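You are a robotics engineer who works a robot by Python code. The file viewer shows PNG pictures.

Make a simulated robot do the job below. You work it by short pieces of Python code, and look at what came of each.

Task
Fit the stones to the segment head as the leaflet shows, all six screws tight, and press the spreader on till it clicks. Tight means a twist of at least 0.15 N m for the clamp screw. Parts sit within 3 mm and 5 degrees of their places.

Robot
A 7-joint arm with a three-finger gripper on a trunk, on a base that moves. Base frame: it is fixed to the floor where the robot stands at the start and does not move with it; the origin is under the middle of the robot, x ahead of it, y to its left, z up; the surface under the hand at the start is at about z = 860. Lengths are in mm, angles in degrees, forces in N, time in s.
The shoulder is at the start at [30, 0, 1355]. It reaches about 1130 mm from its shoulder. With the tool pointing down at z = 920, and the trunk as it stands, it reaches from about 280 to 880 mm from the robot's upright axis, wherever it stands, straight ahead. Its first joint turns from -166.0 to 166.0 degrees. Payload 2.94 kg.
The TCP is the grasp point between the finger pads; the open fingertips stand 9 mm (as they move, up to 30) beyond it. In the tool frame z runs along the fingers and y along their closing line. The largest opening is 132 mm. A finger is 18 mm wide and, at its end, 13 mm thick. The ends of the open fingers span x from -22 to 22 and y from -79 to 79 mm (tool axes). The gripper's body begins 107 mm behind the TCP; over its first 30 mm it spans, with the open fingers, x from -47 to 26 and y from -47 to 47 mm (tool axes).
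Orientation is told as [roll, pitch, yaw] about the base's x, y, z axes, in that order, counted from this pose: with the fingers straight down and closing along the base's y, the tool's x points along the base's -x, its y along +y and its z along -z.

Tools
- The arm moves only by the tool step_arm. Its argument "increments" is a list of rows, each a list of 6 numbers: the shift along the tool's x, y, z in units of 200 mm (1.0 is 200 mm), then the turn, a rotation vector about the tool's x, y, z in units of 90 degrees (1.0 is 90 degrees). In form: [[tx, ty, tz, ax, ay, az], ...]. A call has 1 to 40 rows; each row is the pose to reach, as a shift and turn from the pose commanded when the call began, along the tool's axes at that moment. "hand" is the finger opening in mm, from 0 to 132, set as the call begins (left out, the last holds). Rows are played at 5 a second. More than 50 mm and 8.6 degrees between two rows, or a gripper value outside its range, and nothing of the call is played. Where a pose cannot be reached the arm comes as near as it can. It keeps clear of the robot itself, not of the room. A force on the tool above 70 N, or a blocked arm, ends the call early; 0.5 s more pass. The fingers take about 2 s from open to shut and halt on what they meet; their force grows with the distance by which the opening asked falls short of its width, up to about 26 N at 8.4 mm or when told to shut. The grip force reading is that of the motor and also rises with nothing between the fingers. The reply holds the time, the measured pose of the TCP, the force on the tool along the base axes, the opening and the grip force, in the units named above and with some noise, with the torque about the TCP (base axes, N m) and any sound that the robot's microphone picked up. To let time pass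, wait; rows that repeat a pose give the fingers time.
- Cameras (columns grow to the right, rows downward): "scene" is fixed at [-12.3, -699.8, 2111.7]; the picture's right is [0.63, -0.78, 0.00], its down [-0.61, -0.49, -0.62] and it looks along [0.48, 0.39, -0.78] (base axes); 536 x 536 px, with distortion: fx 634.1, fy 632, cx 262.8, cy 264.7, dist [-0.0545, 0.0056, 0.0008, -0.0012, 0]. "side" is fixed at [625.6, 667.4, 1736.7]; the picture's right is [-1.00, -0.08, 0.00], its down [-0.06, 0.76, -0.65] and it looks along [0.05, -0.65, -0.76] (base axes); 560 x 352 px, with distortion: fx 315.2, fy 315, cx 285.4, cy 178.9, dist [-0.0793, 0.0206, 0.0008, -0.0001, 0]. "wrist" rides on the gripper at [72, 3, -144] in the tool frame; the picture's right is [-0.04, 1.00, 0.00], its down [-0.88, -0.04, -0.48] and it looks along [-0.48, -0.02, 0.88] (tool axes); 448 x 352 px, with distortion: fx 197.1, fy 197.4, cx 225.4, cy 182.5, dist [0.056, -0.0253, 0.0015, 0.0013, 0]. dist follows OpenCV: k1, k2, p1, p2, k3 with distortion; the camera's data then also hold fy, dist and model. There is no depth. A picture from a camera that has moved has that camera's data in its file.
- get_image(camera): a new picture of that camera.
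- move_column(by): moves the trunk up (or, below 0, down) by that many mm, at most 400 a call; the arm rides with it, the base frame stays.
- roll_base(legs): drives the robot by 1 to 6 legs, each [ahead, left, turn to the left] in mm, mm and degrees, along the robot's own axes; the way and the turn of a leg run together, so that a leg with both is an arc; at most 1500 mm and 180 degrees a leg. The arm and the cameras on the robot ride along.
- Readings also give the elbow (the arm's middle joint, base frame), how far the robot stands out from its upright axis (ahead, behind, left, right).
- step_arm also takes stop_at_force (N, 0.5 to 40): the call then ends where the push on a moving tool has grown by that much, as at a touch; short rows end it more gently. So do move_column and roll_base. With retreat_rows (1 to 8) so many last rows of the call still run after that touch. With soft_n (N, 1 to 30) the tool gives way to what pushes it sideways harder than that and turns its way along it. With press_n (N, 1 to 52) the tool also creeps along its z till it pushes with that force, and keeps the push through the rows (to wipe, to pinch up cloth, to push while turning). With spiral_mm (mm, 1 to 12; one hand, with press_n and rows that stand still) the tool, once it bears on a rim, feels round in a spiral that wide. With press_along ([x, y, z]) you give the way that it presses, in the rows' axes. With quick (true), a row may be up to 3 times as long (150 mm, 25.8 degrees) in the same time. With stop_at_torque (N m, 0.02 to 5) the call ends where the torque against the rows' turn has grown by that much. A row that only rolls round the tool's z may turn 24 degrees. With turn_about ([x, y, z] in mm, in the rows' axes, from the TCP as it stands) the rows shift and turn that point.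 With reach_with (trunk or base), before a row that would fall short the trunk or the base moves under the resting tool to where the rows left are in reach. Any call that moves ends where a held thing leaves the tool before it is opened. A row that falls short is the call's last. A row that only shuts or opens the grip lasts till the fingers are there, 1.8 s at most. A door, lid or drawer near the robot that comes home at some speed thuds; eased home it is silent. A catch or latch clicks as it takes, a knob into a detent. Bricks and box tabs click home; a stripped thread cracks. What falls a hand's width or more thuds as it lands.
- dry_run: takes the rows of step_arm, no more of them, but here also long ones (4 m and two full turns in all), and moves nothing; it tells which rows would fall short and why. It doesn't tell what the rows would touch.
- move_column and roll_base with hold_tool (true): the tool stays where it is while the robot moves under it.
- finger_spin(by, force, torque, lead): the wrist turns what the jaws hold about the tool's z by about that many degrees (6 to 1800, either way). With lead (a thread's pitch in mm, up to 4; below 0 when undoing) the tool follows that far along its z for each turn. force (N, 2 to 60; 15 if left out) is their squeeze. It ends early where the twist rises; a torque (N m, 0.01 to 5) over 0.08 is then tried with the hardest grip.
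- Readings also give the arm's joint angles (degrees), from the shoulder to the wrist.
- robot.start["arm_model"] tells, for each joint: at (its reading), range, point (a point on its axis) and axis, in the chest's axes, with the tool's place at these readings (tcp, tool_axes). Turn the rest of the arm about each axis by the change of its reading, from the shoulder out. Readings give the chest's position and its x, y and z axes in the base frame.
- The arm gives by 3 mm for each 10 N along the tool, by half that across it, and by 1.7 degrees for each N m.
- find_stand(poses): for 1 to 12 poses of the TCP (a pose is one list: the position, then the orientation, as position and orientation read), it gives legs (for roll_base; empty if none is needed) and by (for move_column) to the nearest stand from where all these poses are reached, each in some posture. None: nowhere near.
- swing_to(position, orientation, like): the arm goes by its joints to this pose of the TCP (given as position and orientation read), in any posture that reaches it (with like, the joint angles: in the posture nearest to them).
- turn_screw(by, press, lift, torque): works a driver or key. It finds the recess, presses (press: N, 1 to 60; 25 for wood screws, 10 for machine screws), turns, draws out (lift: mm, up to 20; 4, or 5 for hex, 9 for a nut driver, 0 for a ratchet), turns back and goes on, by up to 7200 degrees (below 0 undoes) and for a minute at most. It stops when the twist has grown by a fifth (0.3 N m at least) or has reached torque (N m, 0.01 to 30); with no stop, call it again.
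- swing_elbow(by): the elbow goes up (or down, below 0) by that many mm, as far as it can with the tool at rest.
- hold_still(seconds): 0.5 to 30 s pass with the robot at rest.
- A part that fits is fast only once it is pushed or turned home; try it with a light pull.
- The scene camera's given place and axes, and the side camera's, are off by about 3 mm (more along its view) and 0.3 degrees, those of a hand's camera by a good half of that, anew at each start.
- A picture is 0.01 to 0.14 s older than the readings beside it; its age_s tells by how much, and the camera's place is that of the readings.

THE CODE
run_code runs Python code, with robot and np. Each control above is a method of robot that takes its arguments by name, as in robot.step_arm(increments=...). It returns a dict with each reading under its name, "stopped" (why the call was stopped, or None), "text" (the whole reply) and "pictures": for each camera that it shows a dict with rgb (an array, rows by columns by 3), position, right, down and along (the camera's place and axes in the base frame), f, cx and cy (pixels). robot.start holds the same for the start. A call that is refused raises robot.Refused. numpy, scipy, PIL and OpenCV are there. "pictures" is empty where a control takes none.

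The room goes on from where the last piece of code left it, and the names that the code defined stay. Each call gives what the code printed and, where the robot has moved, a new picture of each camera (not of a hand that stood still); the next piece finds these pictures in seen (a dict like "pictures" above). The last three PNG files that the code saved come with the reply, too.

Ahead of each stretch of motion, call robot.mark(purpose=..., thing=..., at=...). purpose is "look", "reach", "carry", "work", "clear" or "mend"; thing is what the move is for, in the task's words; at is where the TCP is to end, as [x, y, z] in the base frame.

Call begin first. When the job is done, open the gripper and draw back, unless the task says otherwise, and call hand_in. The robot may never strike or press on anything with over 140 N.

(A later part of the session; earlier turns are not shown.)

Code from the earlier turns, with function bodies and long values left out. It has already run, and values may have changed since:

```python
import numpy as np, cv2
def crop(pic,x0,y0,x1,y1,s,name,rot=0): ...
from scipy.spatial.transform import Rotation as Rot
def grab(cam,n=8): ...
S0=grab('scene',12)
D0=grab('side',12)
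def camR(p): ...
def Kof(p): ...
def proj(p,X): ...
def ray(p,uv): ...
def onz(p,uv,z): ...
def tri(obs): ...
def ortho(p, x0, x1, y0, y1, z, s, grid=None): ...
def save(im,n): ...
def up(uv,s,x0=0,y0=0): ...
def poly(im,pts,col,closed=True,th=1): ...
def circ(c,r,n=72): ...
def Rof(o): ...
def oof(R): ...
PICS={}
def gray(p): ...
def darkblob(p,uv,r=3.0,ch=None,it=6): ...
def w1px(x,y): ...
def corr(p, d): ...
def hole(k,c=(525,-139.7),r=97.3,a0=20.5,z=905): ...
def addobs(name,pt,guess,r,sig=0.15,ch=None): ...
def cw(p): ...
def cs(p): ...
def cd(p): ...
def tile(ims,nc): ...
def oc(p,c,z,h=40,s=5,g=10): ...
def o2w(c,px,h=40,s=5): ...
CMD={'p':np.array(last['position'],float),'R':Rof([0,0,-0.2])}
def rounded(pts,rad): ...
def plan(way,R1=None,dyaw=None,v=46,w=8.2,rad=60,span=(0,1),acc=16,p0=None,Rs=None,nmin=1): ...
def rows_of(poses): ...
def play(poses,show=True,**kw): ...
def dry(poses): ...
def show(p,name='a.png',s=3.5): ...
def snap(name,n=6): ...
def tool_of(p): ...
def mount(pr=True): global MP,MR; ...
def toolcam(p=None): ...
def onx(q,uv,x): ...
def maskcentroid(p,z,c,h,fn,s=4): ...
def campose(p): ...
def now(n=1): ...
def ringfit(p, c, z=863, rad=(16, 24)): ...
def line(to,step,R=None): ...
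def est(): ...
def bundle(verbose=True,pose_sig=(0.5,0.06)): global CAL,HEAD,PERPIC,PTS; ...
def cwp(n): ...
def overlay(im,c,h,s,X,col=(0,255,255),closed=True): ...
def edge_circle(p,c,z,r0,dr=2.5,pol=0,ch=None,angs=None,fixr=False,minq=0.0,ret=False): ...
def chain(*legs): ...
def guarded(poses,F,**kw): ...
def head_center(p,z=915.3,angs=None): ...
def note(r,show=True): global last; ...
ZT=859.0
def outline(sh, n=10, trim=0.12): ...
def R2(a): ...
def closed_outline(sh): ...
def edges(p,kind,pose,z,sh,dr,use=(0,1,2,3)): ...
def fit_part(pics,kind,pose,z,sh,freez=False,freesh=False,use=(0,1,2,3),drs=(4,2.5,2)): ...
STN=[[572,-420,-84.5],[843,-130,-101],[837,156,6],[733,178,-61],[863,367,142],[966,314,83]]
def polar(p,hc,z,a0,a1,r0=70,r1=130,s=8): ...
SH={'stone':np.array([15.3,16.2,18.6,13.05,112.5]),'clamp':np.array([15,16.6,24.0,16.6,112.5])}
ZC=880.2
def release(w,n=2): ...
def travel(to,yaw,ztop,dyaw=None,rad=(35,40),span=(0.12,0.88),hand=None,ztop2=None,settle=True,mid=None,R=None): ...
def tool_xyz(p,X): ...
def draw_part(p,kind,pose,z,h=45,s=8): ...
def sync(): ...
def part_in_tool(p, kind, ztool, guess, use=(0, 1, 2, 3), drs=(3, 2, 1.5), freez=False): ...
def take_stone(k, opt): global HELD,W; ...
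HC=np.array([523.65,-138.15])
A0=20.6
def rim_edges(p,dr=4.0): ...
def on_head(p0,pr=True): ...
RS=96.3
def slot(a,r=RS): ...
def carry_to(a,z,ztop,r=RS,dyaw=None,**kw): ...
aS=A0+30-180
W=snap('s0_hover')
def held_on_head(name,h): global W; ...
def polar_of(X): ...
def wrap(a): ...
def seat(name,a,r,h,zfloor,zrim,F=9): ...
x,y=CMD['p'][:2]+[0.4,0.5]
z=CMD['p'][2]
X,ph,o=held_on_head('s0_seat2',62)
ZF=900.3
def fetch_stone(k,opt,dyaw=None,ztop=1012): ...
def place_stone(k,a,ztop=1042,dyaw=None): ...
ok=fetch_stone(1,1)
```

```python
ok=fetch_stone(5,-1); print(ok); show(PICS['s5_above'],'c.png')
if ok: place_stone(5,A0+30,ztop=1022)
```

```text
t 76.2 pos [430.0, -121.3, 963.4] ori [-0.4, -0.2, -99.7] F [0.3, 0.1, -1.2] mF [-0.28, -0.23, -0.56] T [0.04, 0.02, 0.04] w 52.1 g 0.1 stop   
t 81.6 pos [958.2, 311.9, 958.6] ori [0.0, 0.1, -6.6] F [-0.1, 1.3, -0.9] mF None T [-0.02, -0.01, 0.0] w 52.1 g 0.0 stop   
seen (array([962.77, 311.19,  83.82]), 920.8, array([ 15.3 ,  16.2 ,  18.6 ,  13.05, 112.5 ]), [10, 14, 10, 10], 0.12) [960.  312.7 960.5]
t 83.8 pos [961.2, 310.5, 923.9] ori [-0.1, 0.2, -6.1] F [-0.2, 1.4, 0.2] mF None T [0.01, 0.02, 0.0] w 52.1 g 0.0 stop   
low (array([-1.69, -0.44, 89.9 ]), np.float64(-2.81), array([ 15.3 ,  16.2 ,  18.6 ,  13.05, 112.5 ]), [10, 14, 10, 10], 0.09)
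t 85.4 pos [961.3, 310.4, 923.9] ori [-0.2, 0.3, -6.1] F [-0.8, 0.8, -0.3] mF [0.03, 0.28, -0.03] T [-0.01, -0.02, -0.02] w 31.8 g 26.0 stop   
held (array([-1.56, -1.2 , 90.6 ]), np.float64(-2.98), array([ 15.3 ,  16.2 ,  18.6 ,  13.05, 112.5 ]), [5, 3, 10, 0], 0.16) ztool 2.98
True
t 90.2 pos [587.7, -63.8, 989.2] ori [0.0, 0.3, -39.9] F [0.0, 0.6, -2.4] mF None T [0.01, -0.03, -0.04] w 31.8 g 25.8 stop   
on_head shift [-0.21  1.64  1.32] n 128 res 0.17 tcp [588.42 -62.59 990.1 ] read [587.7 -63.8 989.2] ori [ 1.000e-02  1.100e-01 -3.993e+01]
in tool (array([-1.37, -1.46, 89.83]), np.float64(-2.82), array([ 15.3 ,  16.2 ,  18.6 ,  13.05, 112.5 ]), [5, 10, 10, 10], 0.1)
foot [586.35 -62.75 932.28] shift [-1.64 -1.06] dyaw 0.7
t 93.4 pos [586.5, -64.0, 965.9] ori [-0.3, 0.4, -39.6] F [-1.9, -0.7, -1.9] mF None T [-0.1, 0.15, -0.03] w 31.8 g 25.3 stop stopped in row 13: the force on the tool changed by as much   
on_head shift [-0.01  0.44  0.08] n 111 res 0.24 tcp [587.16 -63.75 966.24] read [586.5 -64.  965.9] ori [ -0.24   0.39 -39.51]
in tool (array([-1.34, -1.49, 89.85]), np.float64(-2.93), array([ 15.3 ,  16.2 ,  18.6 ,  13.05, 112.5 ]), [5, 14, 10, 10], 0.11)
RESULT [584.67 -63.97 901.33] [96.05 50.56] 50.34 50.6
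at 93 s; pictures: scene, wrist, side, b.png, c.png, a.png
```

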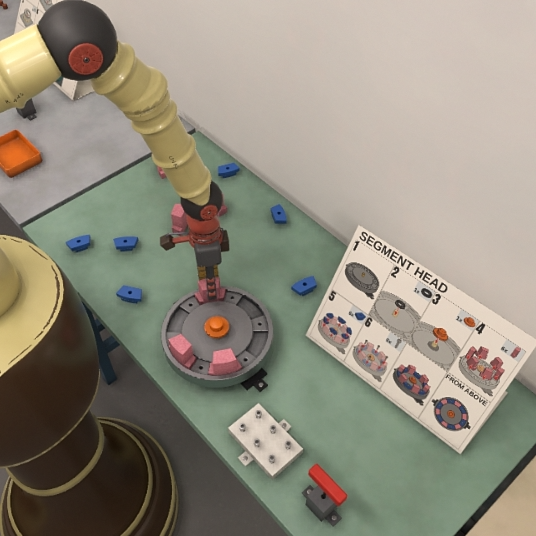

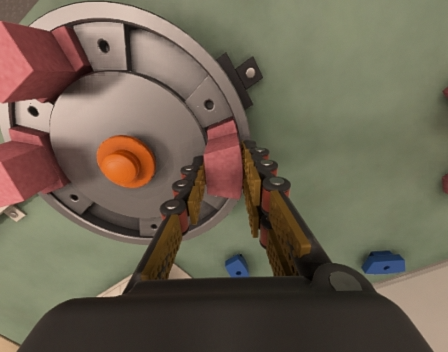

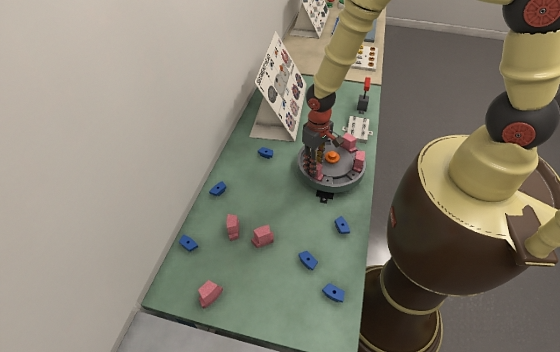

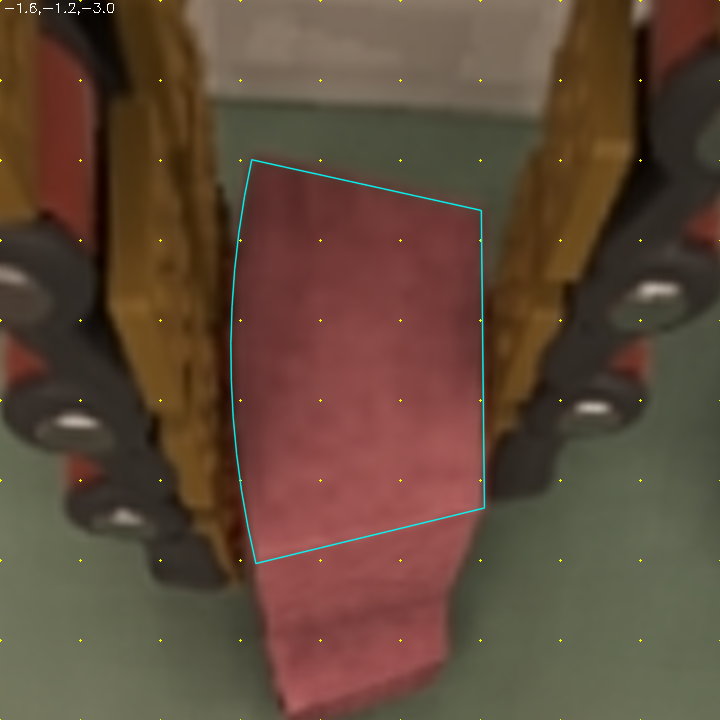

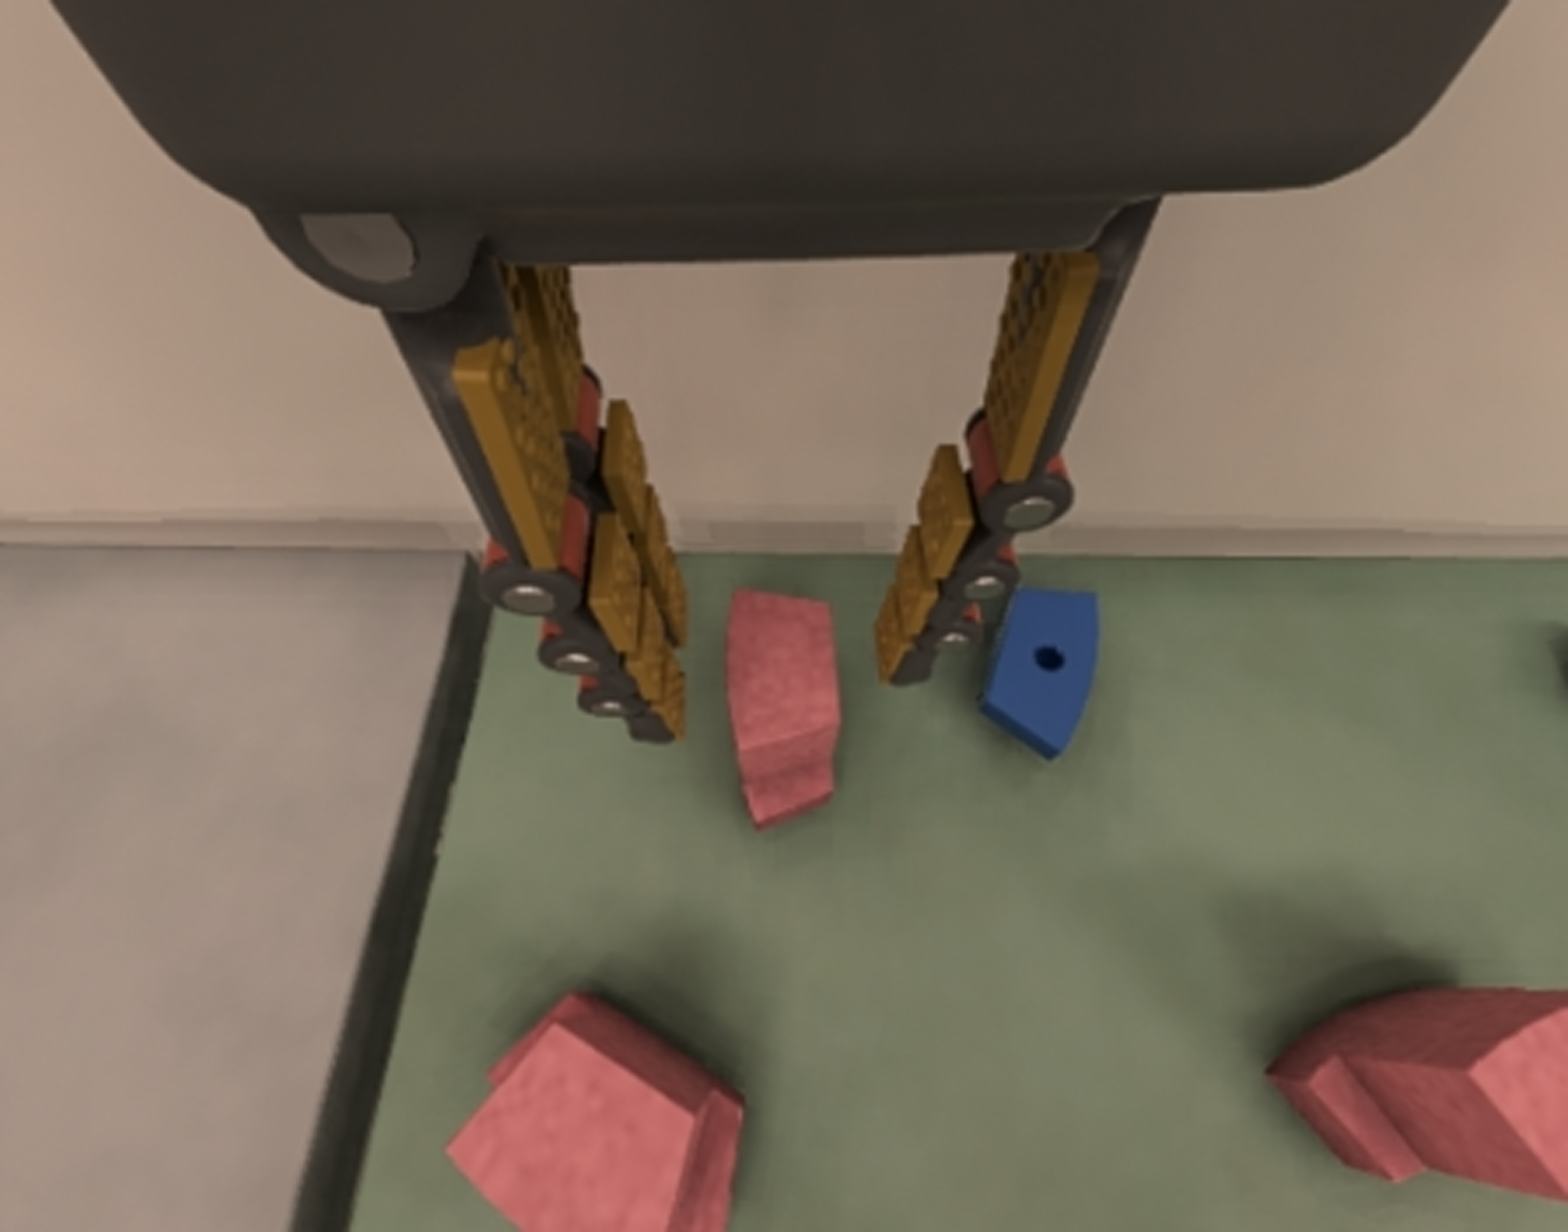

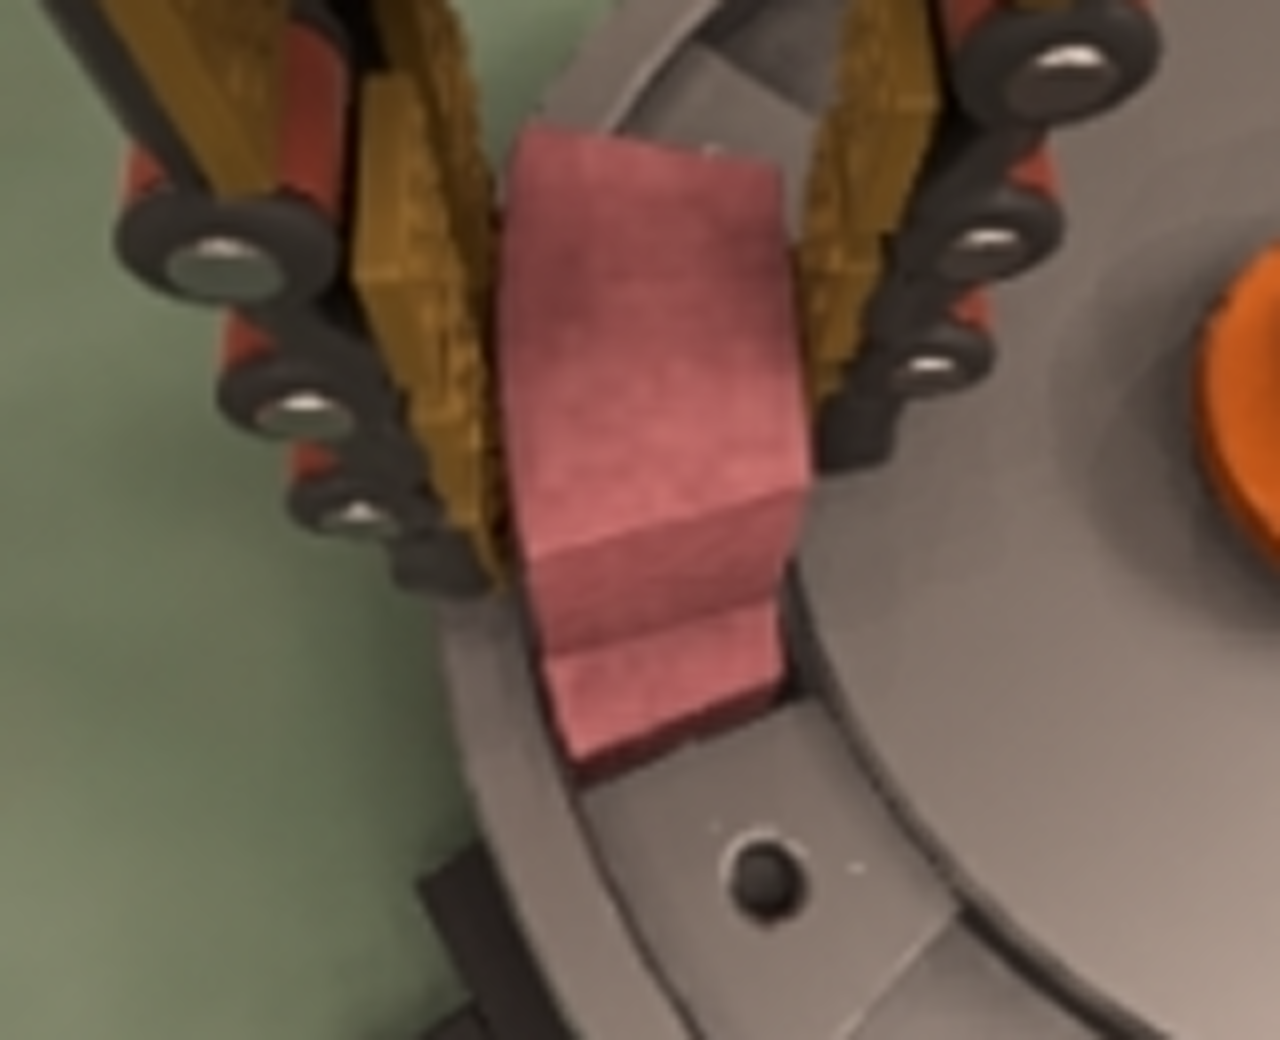

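```python
ok=fetch_stone(3,1); print(ok)
if ok: place_stone(3,A0-90,ztop=1042)
```

```text
t 94.9 pos [586.6, -63.7, 965.9] ori [0.0, 0.0, -39.1] F [0.6, 0.9, -0.3] mF [-0.83, -0.09, 0.56] T [0.0, 0.01, 0.0] w 52.3 g 0.1 stop   
t 98.7 pos [731.3, 181.7, 961.2] ori [0.1, 0.2, 27.5] F [1.0, -0.2, 0.7] mF None T [0.01, -0.04, -0.02] w 52.3 g 0.0 stop   
seen (array([735.41, 181.74, -62.85]), 920.8, array([ 15.3 ,  16.2 ,  18.6 ,  13.05, 112.5 ]), [10, 14, 10, 10], 0.1) [732.6 181.8 962.1]
t 101.2 pos [735.8, 177.3, 922.2] ori [0.1, 0.3, 27.5] F [-0.9, -0.5, 0.0] mF None T [-0.01, -0.03, 0.01] w 52.3 g 0.0 stop   
low (array([-3.000e-02,  2.950e+00, -9.042e+01]), np.float64(-0.4), array([ 15.3 ,  16.2 ,  18.6 ,  13.05, 112.5 ]), [10, 14, 10, 10], 0.13)
t 102.5 pos [736.1, 177.8, 922.5] ori [0.1, 0.3, 27.5] F [0.1, 0.0, -0.1] mF [-0.35, 0.21, 0.07] T [-0.04, -0.02, 0.0] w 31.7 g 26.5 stop   
held (array([-5.700e-01,  7.000e-02, -8.856e+01]), np.float64(-1.2), array([ 15.3 ,  16.2 ,  18.6 ,  13.05, 112.5 ]), [0, 7, 9, 10], 0.12) ztool 1.2
True
t 106.9 pos [559.7, -227.0, 988.5] ori [-0.1, 0.2, 19.2] F [0.9, 0.8, -1.5] mF None T [0.0, 0.01, -0.01] w 31.7 g 25.7 stop   
on_head shift [ 0.69 -0.55  0.44] n 107 res 0.22 tcp [ 559.48 -227.15  988.83] read [ 559.7 -227.   988.5] ori [-1.000e-02  3.000e-02  1.922e+01]
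in tool (array([-3.30e-01,  4.00e-02, -8.91e+01]), np.float64(-1.31), array([ 15.3 ,  16.2 ,  18.6 ,  13.05, 112.5 ]), [1, 14, 10, 10], 0.12)
foot [ 559.13 -227.24  932.52] shift [-1.63 -0.96] dyaw 0.48
t 109.7 pos [556.8, -227.5, 964.0] ori [0.0, 0.4, 19.8] F [-2.1, 0.7, 8.6] mF None T [-0.04, 0.12, 0.05] w 31.7 g 26.1 stop   
on_head shift [ 0.5  -0.15  0.31] n 76 res 0.24 tcp [ 557.65 -228.26  964.27] read [ 556.8 -227.5  964. ] ori [ 0.07  0.14 19.8 ]
in tool (array([-1.600e-01, -3.000e-02, -8.923e+01]), np.float64(-1.7), array([ 15.3 ,  16.2 ,  18.6 ,  13.05, 112.5 ]), [1, 14, 10, 10], 0.12)
RESULT [ 557.34 -228.32  900.57] [ 96.26 -69.51] -69.43 -69.4
at 110 s; pictures: scene, wrist, side, b.png, a.png
```

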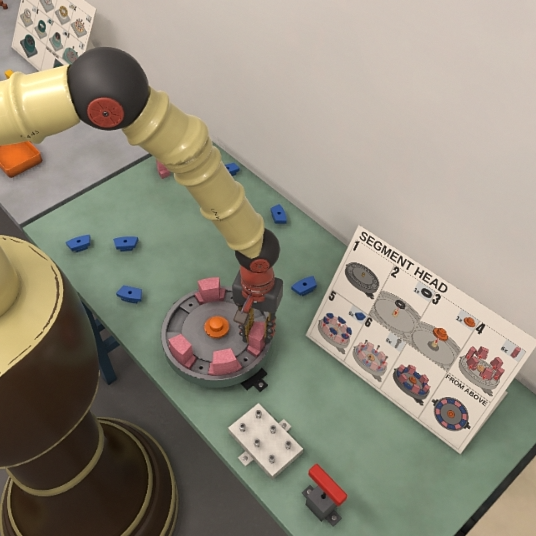

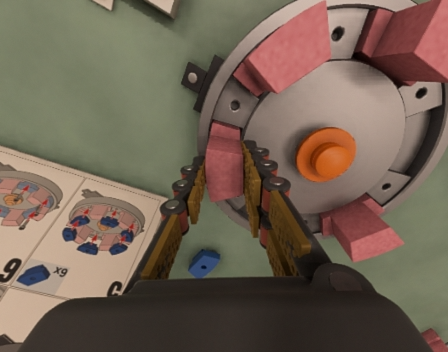

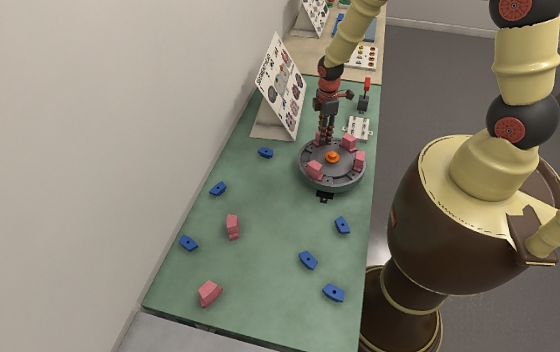

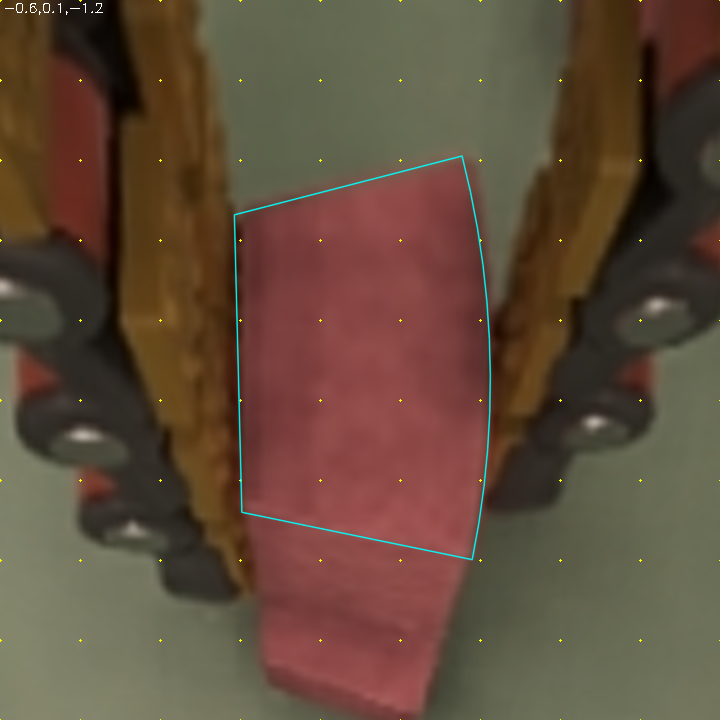

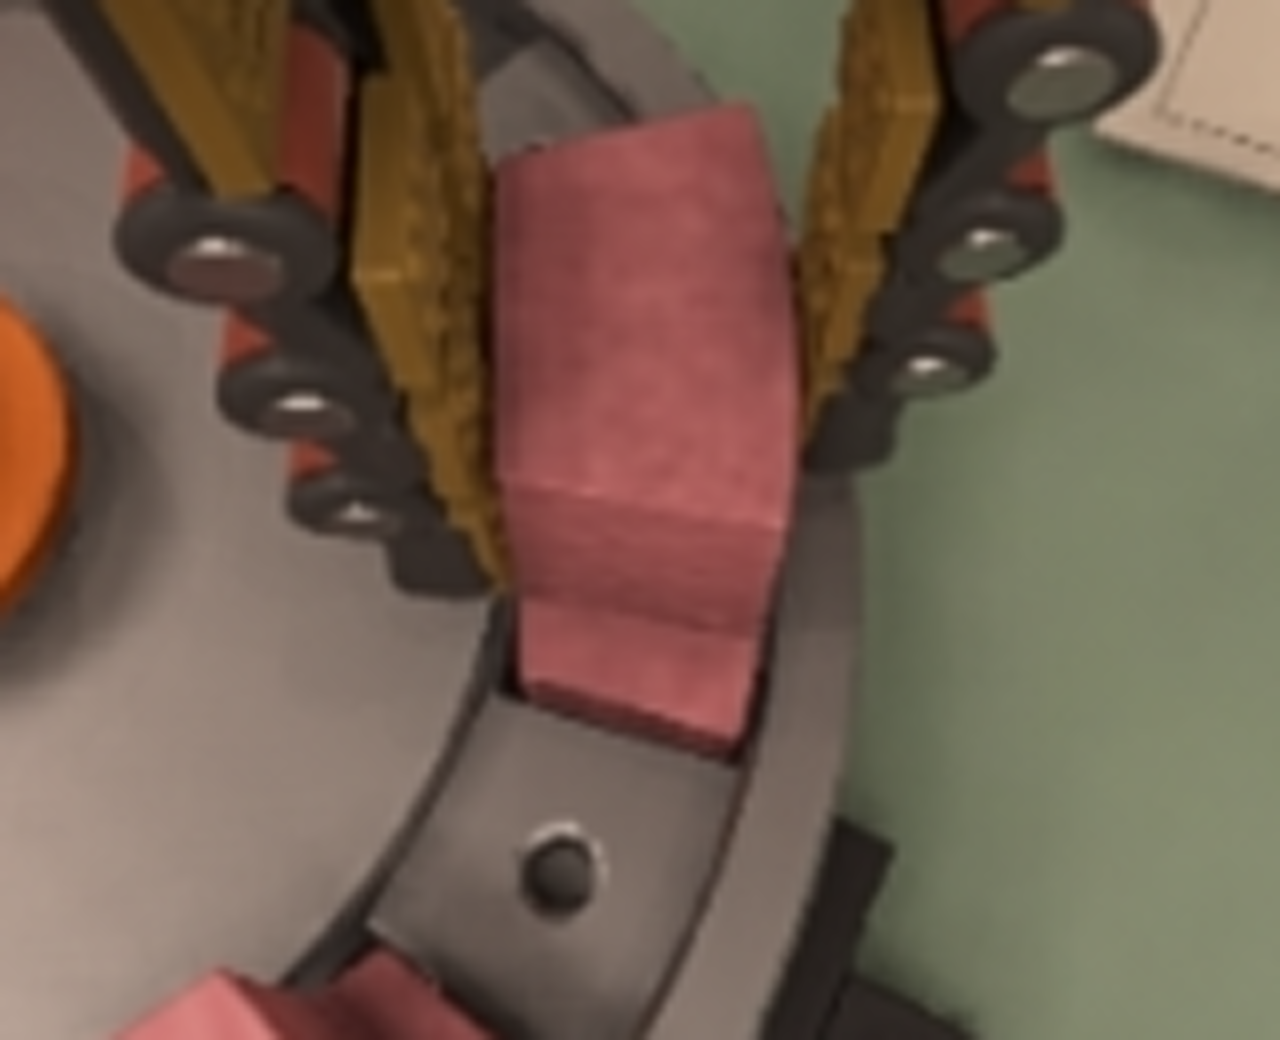

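```python
ok=fetch_stone(4,-1); print(ok)
if ok: place_stone(4,A0+90,ztop=1038)
```

```text
t 110.7 pos [555.4, -228.1, 963.8] ori [0.0, 0.4, 19.8] F [-0.4, 0.9, 0.8] mF None T [0.01, 0.03, 0.01] w 51.8 g 0.2 stop   
t 115.8 pos [860.7, 367.9, 962.4] ori [0.0, 0.3, 52.7] F [0.3, 0.3, 0.0] mF None T [0.01, -0.01, 0.02] w 51.8 g 0.1 stop   
seen (array([860.22, 368.93, 143.27]), 920.8, array([ 15.3 ,  16.2 ,  18.6 ,  13.05, 112.5 ]), [10, 11, 10, 10], 0.21) [860.3 367.2 962.2]
t 118.1 pos [860.0, 371.3, 922.4] ori [-0.1, 0.0, 53.7] F [0.3, -1.0, -0.4] mF None T [-0.02, 0.01, 0.03] w 51.8 g 0.0 stop   
low (array([-0.36, -1.69, 89.35]), np.float64(-0.74), array([ 15.3 ,  16.2 ,  18.6 ,  13.05, 112.5 ]), [10, 14, 10, 10], 0.17)
t 119.6 pos [860.2, 371.4, 922.4] ori [0.0, 0.1, 53.7] F [0.8, -0.3, 0.9] mF [0.04, 0.15, 0.27] T [0.0, 0.02, -0.01] w 31.4 g 25.5 stop   
held (array([-0.44, -0.95, 90.63]), np.float64(-1.17), array([ 15.3 ,  16.2 ,  18.6 ,  13.05, 112.5 ]), [10, 3, 10, 10], 0.19) ztool 1.17
True
t 124.3 pos [490.4, -47.7, 988.3] ori [0.1, 0.4, 20.2] F [0.2, -0.4, -1.9] mF None T [0.02, 0.03, 0.02] w 31.4 g 25.6 stop   
on_head shift [-1.19 -0.06  0.7 ] n 127 res 0.18 tcp [490.48 -48.02 988.75] read [490.4 -47.7 988.3] ori [ 0.11  0.3  20.2 ]
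in tool (array([-0.11, -1.13, 89.9 ]), np.float64(-1.31), array([ 15.3 ,  16.2 ,  18.6 ,  13.05, 112.5 ]), [9, 13, 10, 10], 0.13)
foot [490.45 -49.12 932.44] shift [-0.65  1.02] dyaw 0.5
t 127.7 pos [488.3, -47.0, 963.6] ori [0.2, 0.4, 20.3] F [-1.6, -0.6, -1.7] mF None T [0.0, 0.01, 0.04] w 31.4 g 25.7 stop stopped in row 13: the force on the tool changed by as much   
on_head shift [ 0.78 -0.77  1.16] n 103 res 0.24 tcp [489.7  -46.7  964.33] read [488.3 -47.  963.6] ori [ 0.31  0.28 20.26]
in tool (array([-0.45, -1.11, 90.25]), np.float64(-0.74), array([ 15.3 ,  16.2 ,  18.6 ,  13.05, 112.5 ]), [8, 13, 10, 10], 0.12)
RESULT [489.26 -47.69 901.59] [ 96.78 110.81] 110.51 110.6
at 128 s; pictures: scene, wrist, side, b.png, a.png
```

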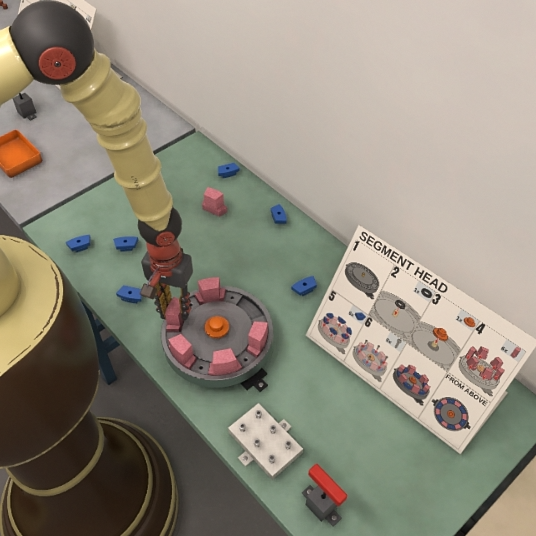

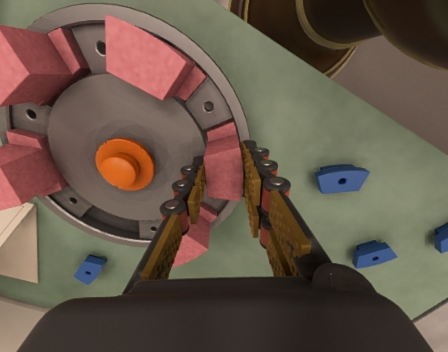

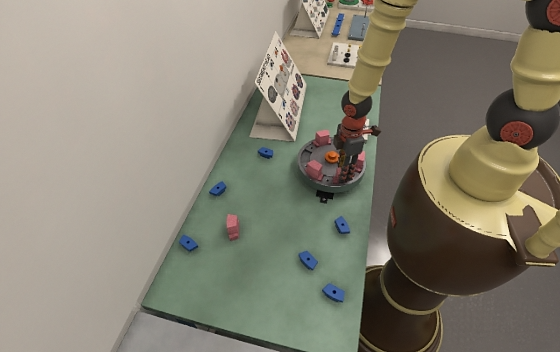

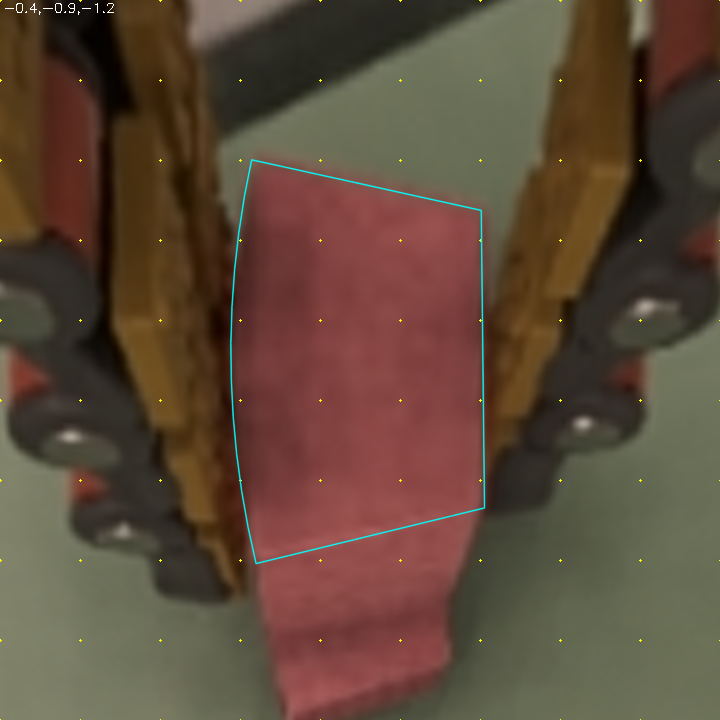

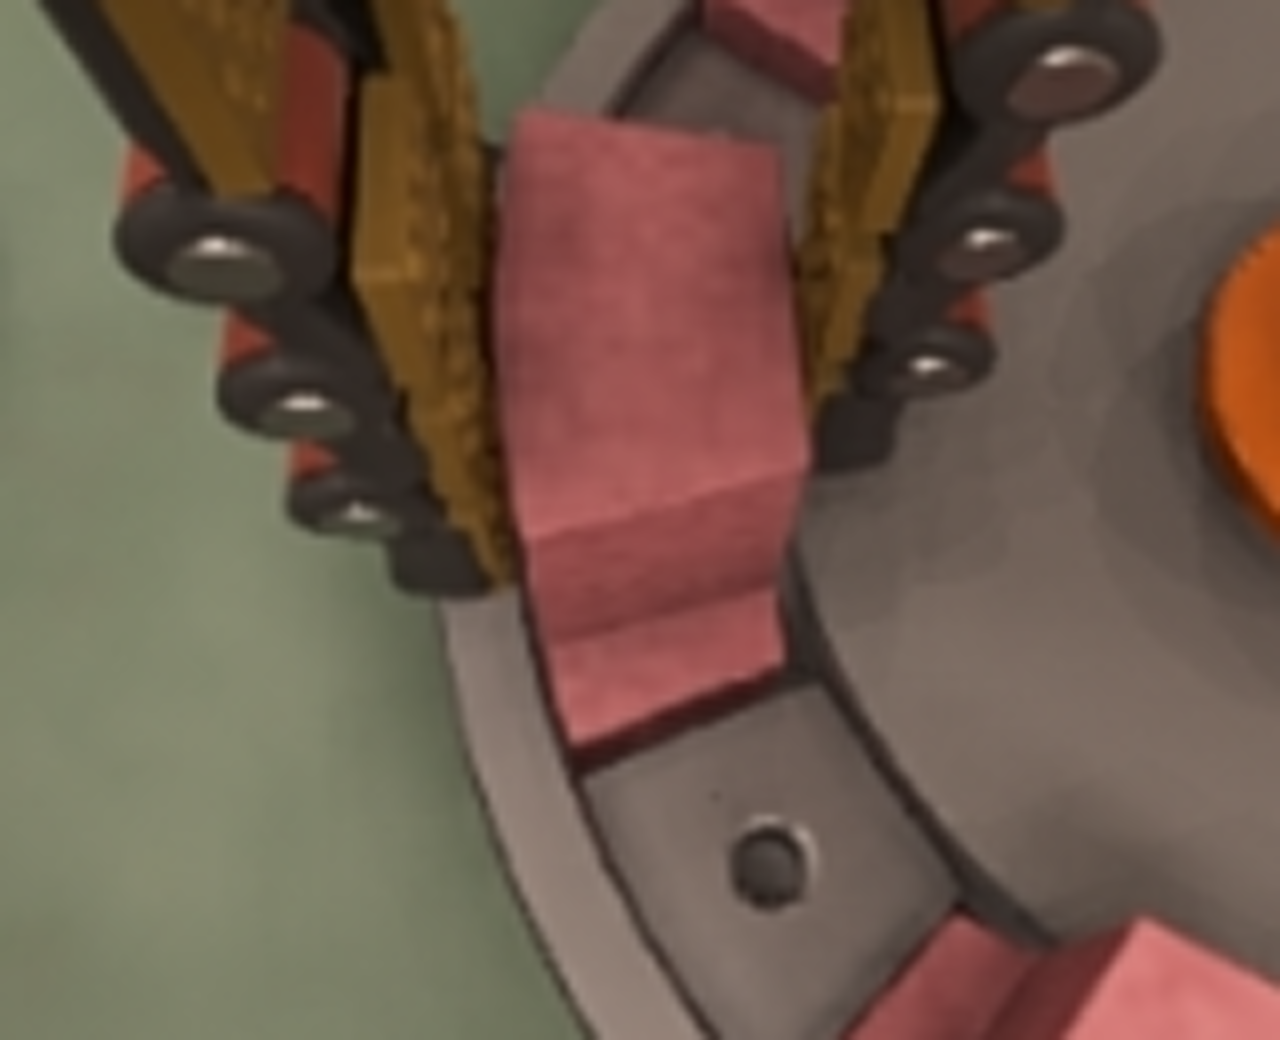

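```python
STN[2][2]=7.7
ok=fetch_stone(2,1); print(ok)
if ok: place_stone(2,A0-30,ztop=1042)
```

```text
t 129.6 pos [487.8, -46.7, 963.6] ori [0.2, 0.4, 20.3] F [0.1, 0.1, 0.1] mF [-0.7, 0.02, 0.26] T [0.01, -0.03, 0.03] w 52.1 g 0.2 stop   
t 134.0 pos [834.7, 149.8, 960.4] ori [0.2, -0.1, 97.7] F [0.5, -0.3, 0.5] mF None T [0.01, 0.0, 0.0] w 52.1 g 0.1 stop   
seen (array([833.94, 150.65,   8.43]), 920.8, array([ 15.3 ,  16.2 ,  18.6 ,  13.05, 112.5 ]), [10, 14, 10, 10], 0.13) [834.2 148.9 959.9]
t 136.3 pos [833.6, 153.7, 925.3] ori [0.1, -0.2, 98.7] F [0.2, 0.6, 0.1] mF None T [0.04, 0.0, -0.03] w 52.1 g 0.0 stop   
low (array([ -0.79,   0.15, -90.52]), np.float64(-3.84), array([ 15.3 ,  16.2 ,  18.6 ,  13.05, 112.5 ]), [10, 14, 10, 10], 0.09)
t 137.7 pos [833.7, 154.0, 925.2] ori [0.2, -0.2, 98.6] F [-1.6, -0.1, 0.1] mF [-0.25, 0.01, 0.07] T [0.02, 0.05, -0.02] w 31.6 g 25.6 stop   
held (array([ -1.04,   0.24, -89.12]), np.float64(-4.08), array([ 15.3 ,  16.2 ,  18.6 ,  13.05, 112.5 ]), [0, 14, 9, 10], 0.15) ztool 4.08
True
t 141.9 pos [622.4, -150.2, 989.6] ori [0.3, -0.1, 79.8] F [-0.4, -1.4, -2.2] mF None T [-0.01, 0.0, -0.01] w 31.6 g 25.7 stop   
on_head shift [ 0.39 -0.95  0.66] n 67 res 0.25 tcp [ 621.89 -152.62  988.45] read [ 622.4 -150.2  989.6] ori [ 0.34 -0.3  79.82]
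in tool (array([ -1.44,   0.28, -89.35]), np.float64(-3.16), array([ 15.3 ,  16.2 ,  18.6 ,  13.05, 112.5 ]), [0, 14, 7, 10], 0.11)
foot [ 621.08 -153.63  930.29] shift [-2.52 -0.24] dyaw 0.13
t 145.0 pos [618.7, -152.8, 967.2] ori [0.4, -0.2, 79.9] F [-2.1, 0.8, 1.3] mF None T [0.01, 0.07, 0.01] w 31.6 g 25.9 stop stopped in row 12: the force on the tool changed by as much   
on_head shift [-0.14  0.96  0.83] n 69 res 0.22 tcp [ 618.91 -153.17  967.04] read [ 618.7 -152.8  967.2] ori [ 0.51 -0.15 79.87]
in tool (array([ -2.25,   0.52, -89.64]), np.float64(-0.52), array([ 15.3 ,  16.2 ,  18.6 ,  13.05, 112.5 ]), [0, 14, 1, 10], 0.12)
RESULT [ 617.47 -155.03  904.52] [ 95.33 -10.2 ] -9.77 -9.399999999999999
at 145 s; pictures: scene, wrist, side, b.png, a.png
```

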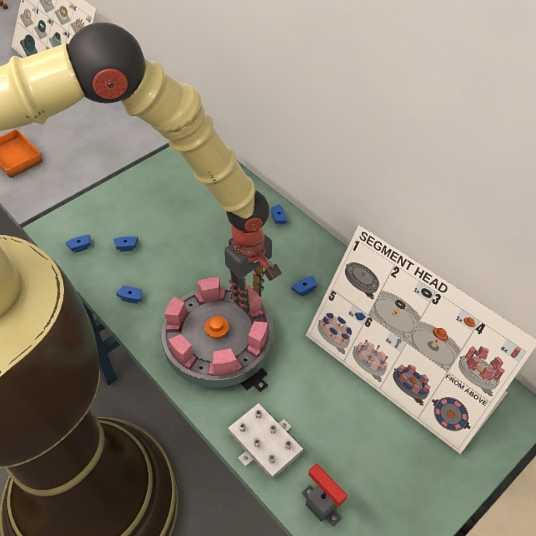

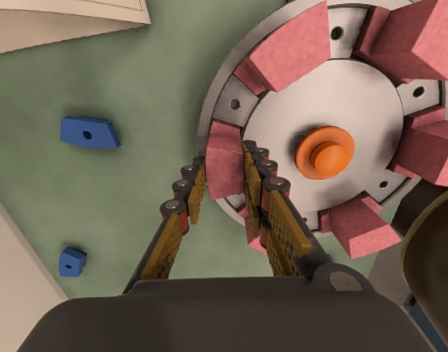

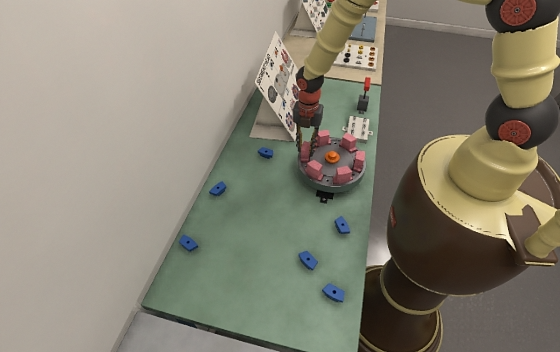

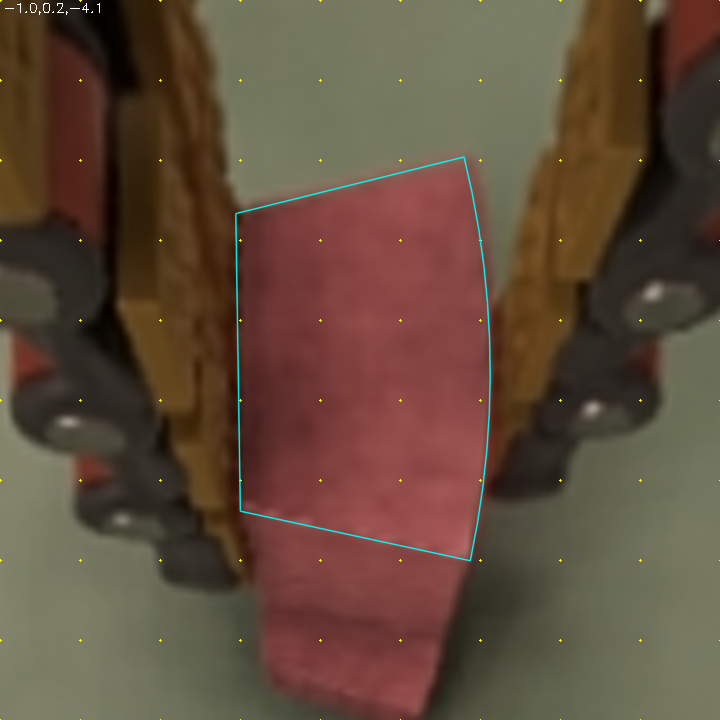

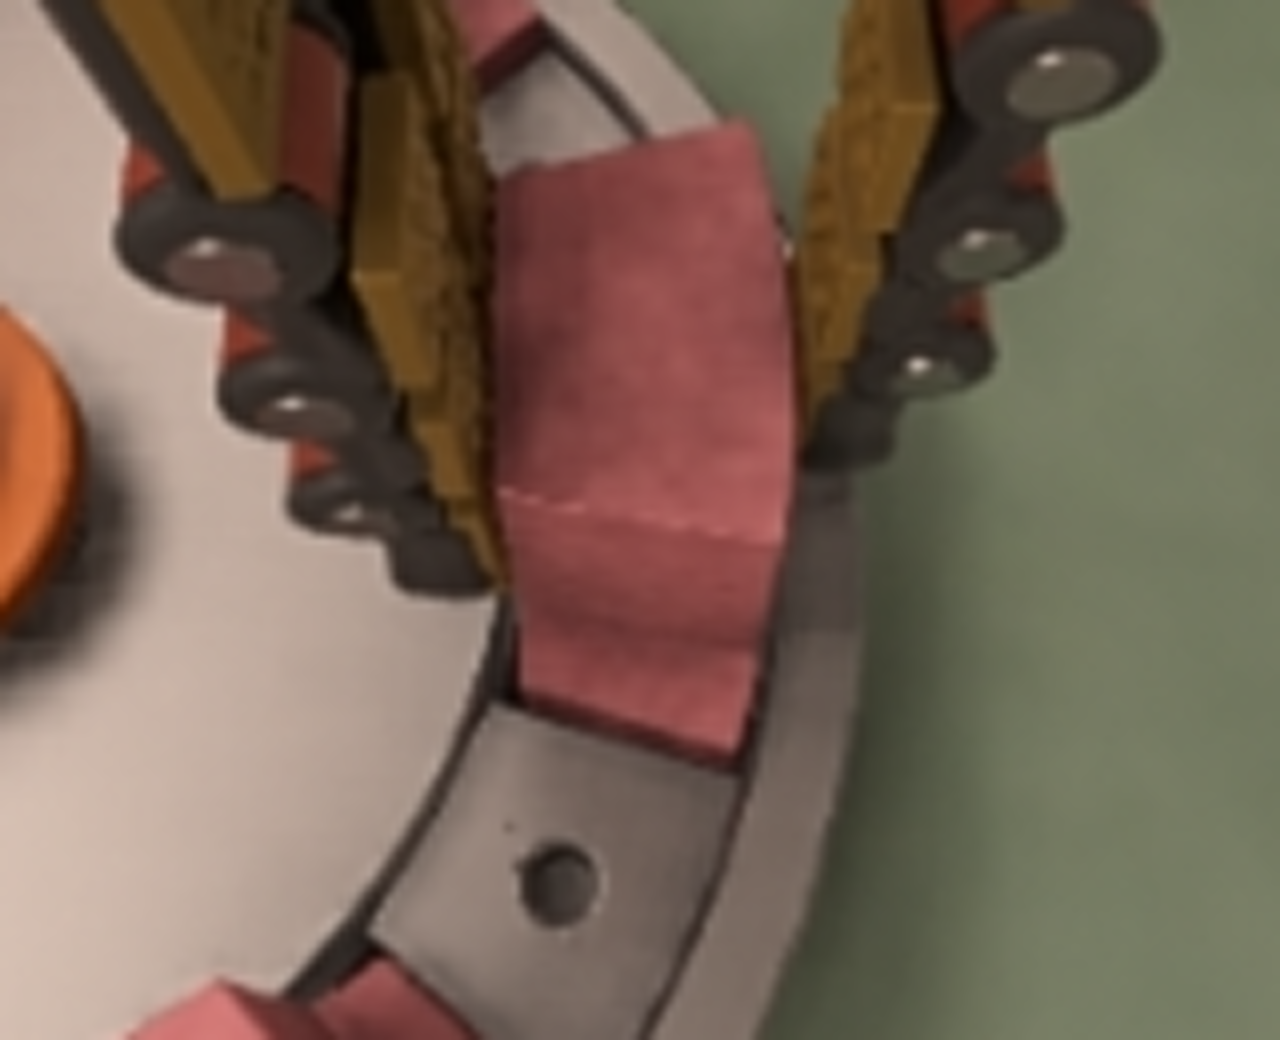

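```python
S2_=grab('scene',16); D2_=grab('side',16)
CLP=[[770.3,-200.7,69.4],[918.5,-4.2,-35.5],[965.4,216.3,-121.3],[488.5,113.6,-156.4],[592,240,49],[516,334,61]]
for k in range(6):
    o=fit_part([cs(S2_),cd(D2_)],'clamp',CLP[k],ZC,SH['clamp']); print(k,o)
    if k>3: CLP[k]=list(o[0])
for n in ['s4_hover','s4_seat','s5_above','s2_above','s3_above','s4_above','s1_above','s2_seat']:
    for k in range(6):
        uv=proj(cw(PICS[n]),[*CLP[k][:2],ZC])
        if 15<uv[0]<433 and 15<uv[1]<275:
            try:
                o=fit_part([cw(PICS[n])],'clamp',CLP[k],ZC,SH['clamp'])
                if min(o[3])>5: print(n,k,o[0],o[3:])
            except Exception as e: pass
# table back edge
p=cw(PICS['s5_above']); E=onz(p,np.array([w1px(*u) for u in [(720,552),(850,553),(1200,556),(1500,559)]]),ZT); print(E.round(1))
p=cw(PICS['spr_low']); E2=onz(p,np.array([w1px(*u) for u in [(1120,355),(1300,418),(1540,494)]]),ZT); print(E2.round(1))
EE=np.vstack([E,E2]); cf=np.polyfit(EE[:,1],EE[:,0],1); print(cf)
WN=np.array([1,-cf[0],0]); WN/=np.linalg.norm(WN); WT=np.array([-WN[1],WN[0],0]); WD=WN@[cf[1],0,0]
for k in (1,2): print('to edge',k,WD-WN[:2]@CLP[k][:2])
def wallpic(p,off,t0,t1,z0,z1,s=0.5):
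    T,Z=np.meshgrid(np.arange(t1,t0,-1/s),np.arange(z1,z0,-1/s)); X=WN*(WD+off)+T[...,None]*WT+Z[...,None]*[0,0,1]
    uv=proj(p,X).astype(np.float32); return cv2.remap(p['f32'].mean(2),uv[...,0],uv[...,1],cv2.INTER_LINEAR)
def hp(a): 
    b=cv2.GaussianBlur(a,(0,0),2.5)-cv2.GaussianBlur(a,(0,0),18); return b
ims=[hp(wallpic(p,30,0,900,880,1400,0.6)) for p in (cs(S2_),cs(S0),cd(D2_),cd(D0))]
save(tile([np.clip(128+i*60,0,255).astype(np.uint8) for i in ims],2),'a.png')
```

```text
0 (array([ 769.96, -200.54,   69.12]), 880.2, array([ 15. ,  16.6,  24. ,  16.6, 112.5]), [20, 28, 18, 20], 0.19)
1 (array([918.08,  -4.23, -36.93]), 880.2, array([ 15. ,  16.6,  24. ,  16.6, 112.5]), [20, 26, 19, 20], 0.19)
2 (array([ 965.34,  215.9 , -121.72]), 880.2, array([ 15. ,  16.6,  24. ,  16.6, 112.5]), [10, 14, 10, 10], 0.14)
3 (array([ 488.53,  113.49, -156.79]), 880.2, array([ 15. ,  16.6,  24. ,  16.6, 112.5]), [20, 26, 19, 20], 0.16)
4 (array([592.68, 240.03,  45.34]), 880.2, array([ 15. ,  16.6,  24. ,  16.6, 112.5]), [20, 28, 19, 20], 0.27)
5 (array([517.51, 334.42,  62.84]), 880.2, array([ 15. ,  16.6,  24. ,  16.6, 112.5]), [20, 27, 19, 20], 0.17)
s4_hover 0 [ 771.79 -200.3    68.53] ([10, 14, 10, 9], 0.09)
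s4_hover 3 [ 490.03  113.27 -156.37] ([10, 14, 10, 10], 0.13)
s4_hover 4 [593.51 240.21  44.78] ([10, 14, 10, 10], 0.13)
s4_seat 3 [ 488.11  114.06 -156.45] ([10, 14, 10, 10], 0.11)
s4_seat 4 [592.08 241.63  45.08] ([10, 14, 10, 10], 0.09)
s5_above 2 [ 967.22  216.07 -121.35] ([10, 14, 10, 10], 0.08)
s2_above 2 [ 965.9   215.12 -121.11] ([10, 14, 10, 10], 0.1)
s2_above 4 [592.21 239.53  45.04] ([10, 14, 9, 10], 0.1)
s3_above 1 [918.01  -4.68 -34.88] ([10, 14, 10, 10], 0.22)
s3_above 4 [593.01 241.51  44.17] ([10, 14, 10, 10], 0.09)
s4_above 2 [ 965.49  215.37 -121.08] ([10, 14, 10, 10], 0.06)
s1_above 0 [ 771.2  -200.07   69.15] ([10, 14, 10, 10], 0.08)
s1_above 1 [919.08  -3.84 -35.19] ([10, 14, 10, 10], 0.12)
s2_seat 0 [ 771.54 -201.71   69.37] ([10, 14, 10, 10], 0.12)
[[1041.6  324.8  859. ]
 [1032.6  270.7  859. ]
 [1008.3  128.3  859. ]
 [ 987.8   10.4  859. ]]
[[ 973.3  -91.7  859. ]
 [ 960.1 -152.3  859. ]
 [ 948.7 -223.5  859. ]]
[1.68936627e-01 9.86771813e+02]
to edge 1 66.61833722188874
to edge 2 57.10368040345918
at 145 s; pictures: a.png
```

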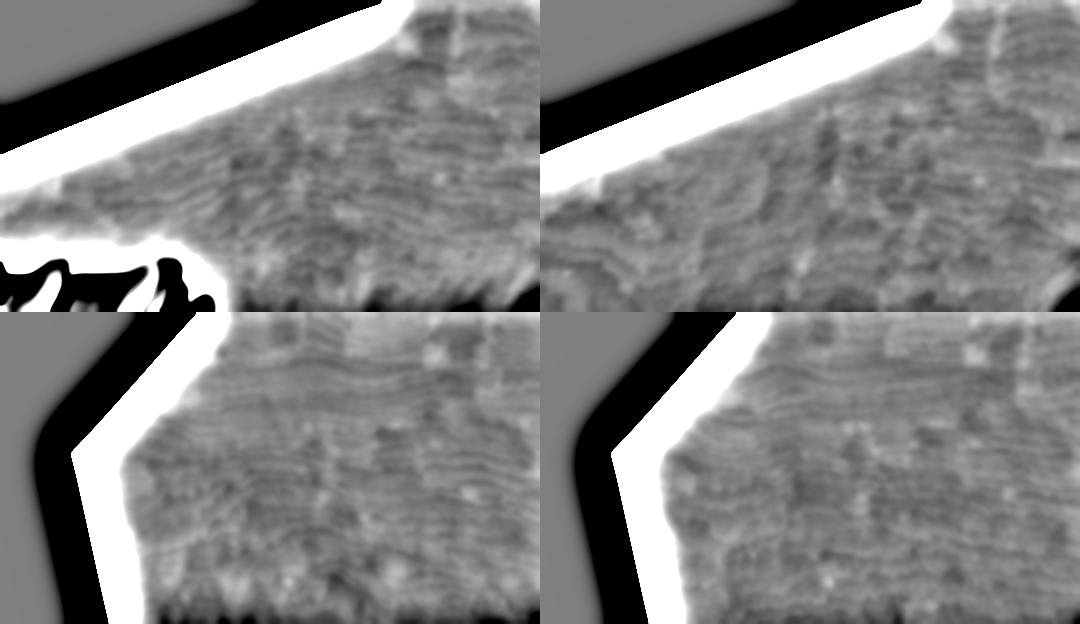

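```python
for off in range(-10,121,10):
    out=[]
    for (t0,t1,z0,z1) in [(-100,250,1100,1330),(100,450,950,1200)]:
        a=hp(wallpic(cs(S0),off,t0-60,t1+60,z0-60,z1+60,0.6))[36:-36,36:-36]; b=hp(wallpic(cd(D0),off,t0-60,t1+60,z0-60,z1+60,0.6))[36:-36,36:-36]
        a=np.clip(a,-1,1);b=np.clip(b,-1,1); out.append(round(float(np.corrcoef(a.ravel(),b.ravel())[0,1]),2))
    print(off,out)
# the hand's outline from the side camera, in the tool frame
t,R=now()
for cam,p in (('a.png',cs(S2_)),('b.png',cd(D2_))):
    uv=proj(p,t+[0,0,130]); x0,y0=int(uv[0]-45),int(uv[1]-60); im=cv2.resize(p['rgb'][y0:y0+120,x0:x0+90],None,fx=9,fy=9,interpolation=cv2.INTER_CUBIC)
    for z in (-107,-137):
        box=np.array([[-47,-47,z],[26,-47,z],[26,47,z],[-47,47,z]]); poly(im,up(proj(p,t+box@R.T),9,x0,y0),(0,255,255))
    cv2.circle(im,tuple(int(v) for v in up(proj(p,t+R@[72,3,-144]),9,x0,y0)),4,(0,255,0),-1)
    poly(im,up(proj(p,t+np.array([[72,0,-150],[100,0,-150]])@R.T),9,x0,y0),(255,255,0))
    save(im,cam)
```

```text
-10 [0.05, 0.38]
0 [0.37, 0.18]
10 [0.69, 0.48]
20 [0.25, 0.2]
30 [0.04, 0.08]
40 [0.08, 0.17]
50 [0.09, 0.09]
60 [-0.02, 0.06]
70 [-0.02, 0.06]
80 [0.03, 0.03]
90 [0.05, 0.06]
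100 [0.02, 0.07]
110 [-0.06, 0.06]
120 [-0.08, 0.11]
at 145 s; pictures: a.png, b.png
```

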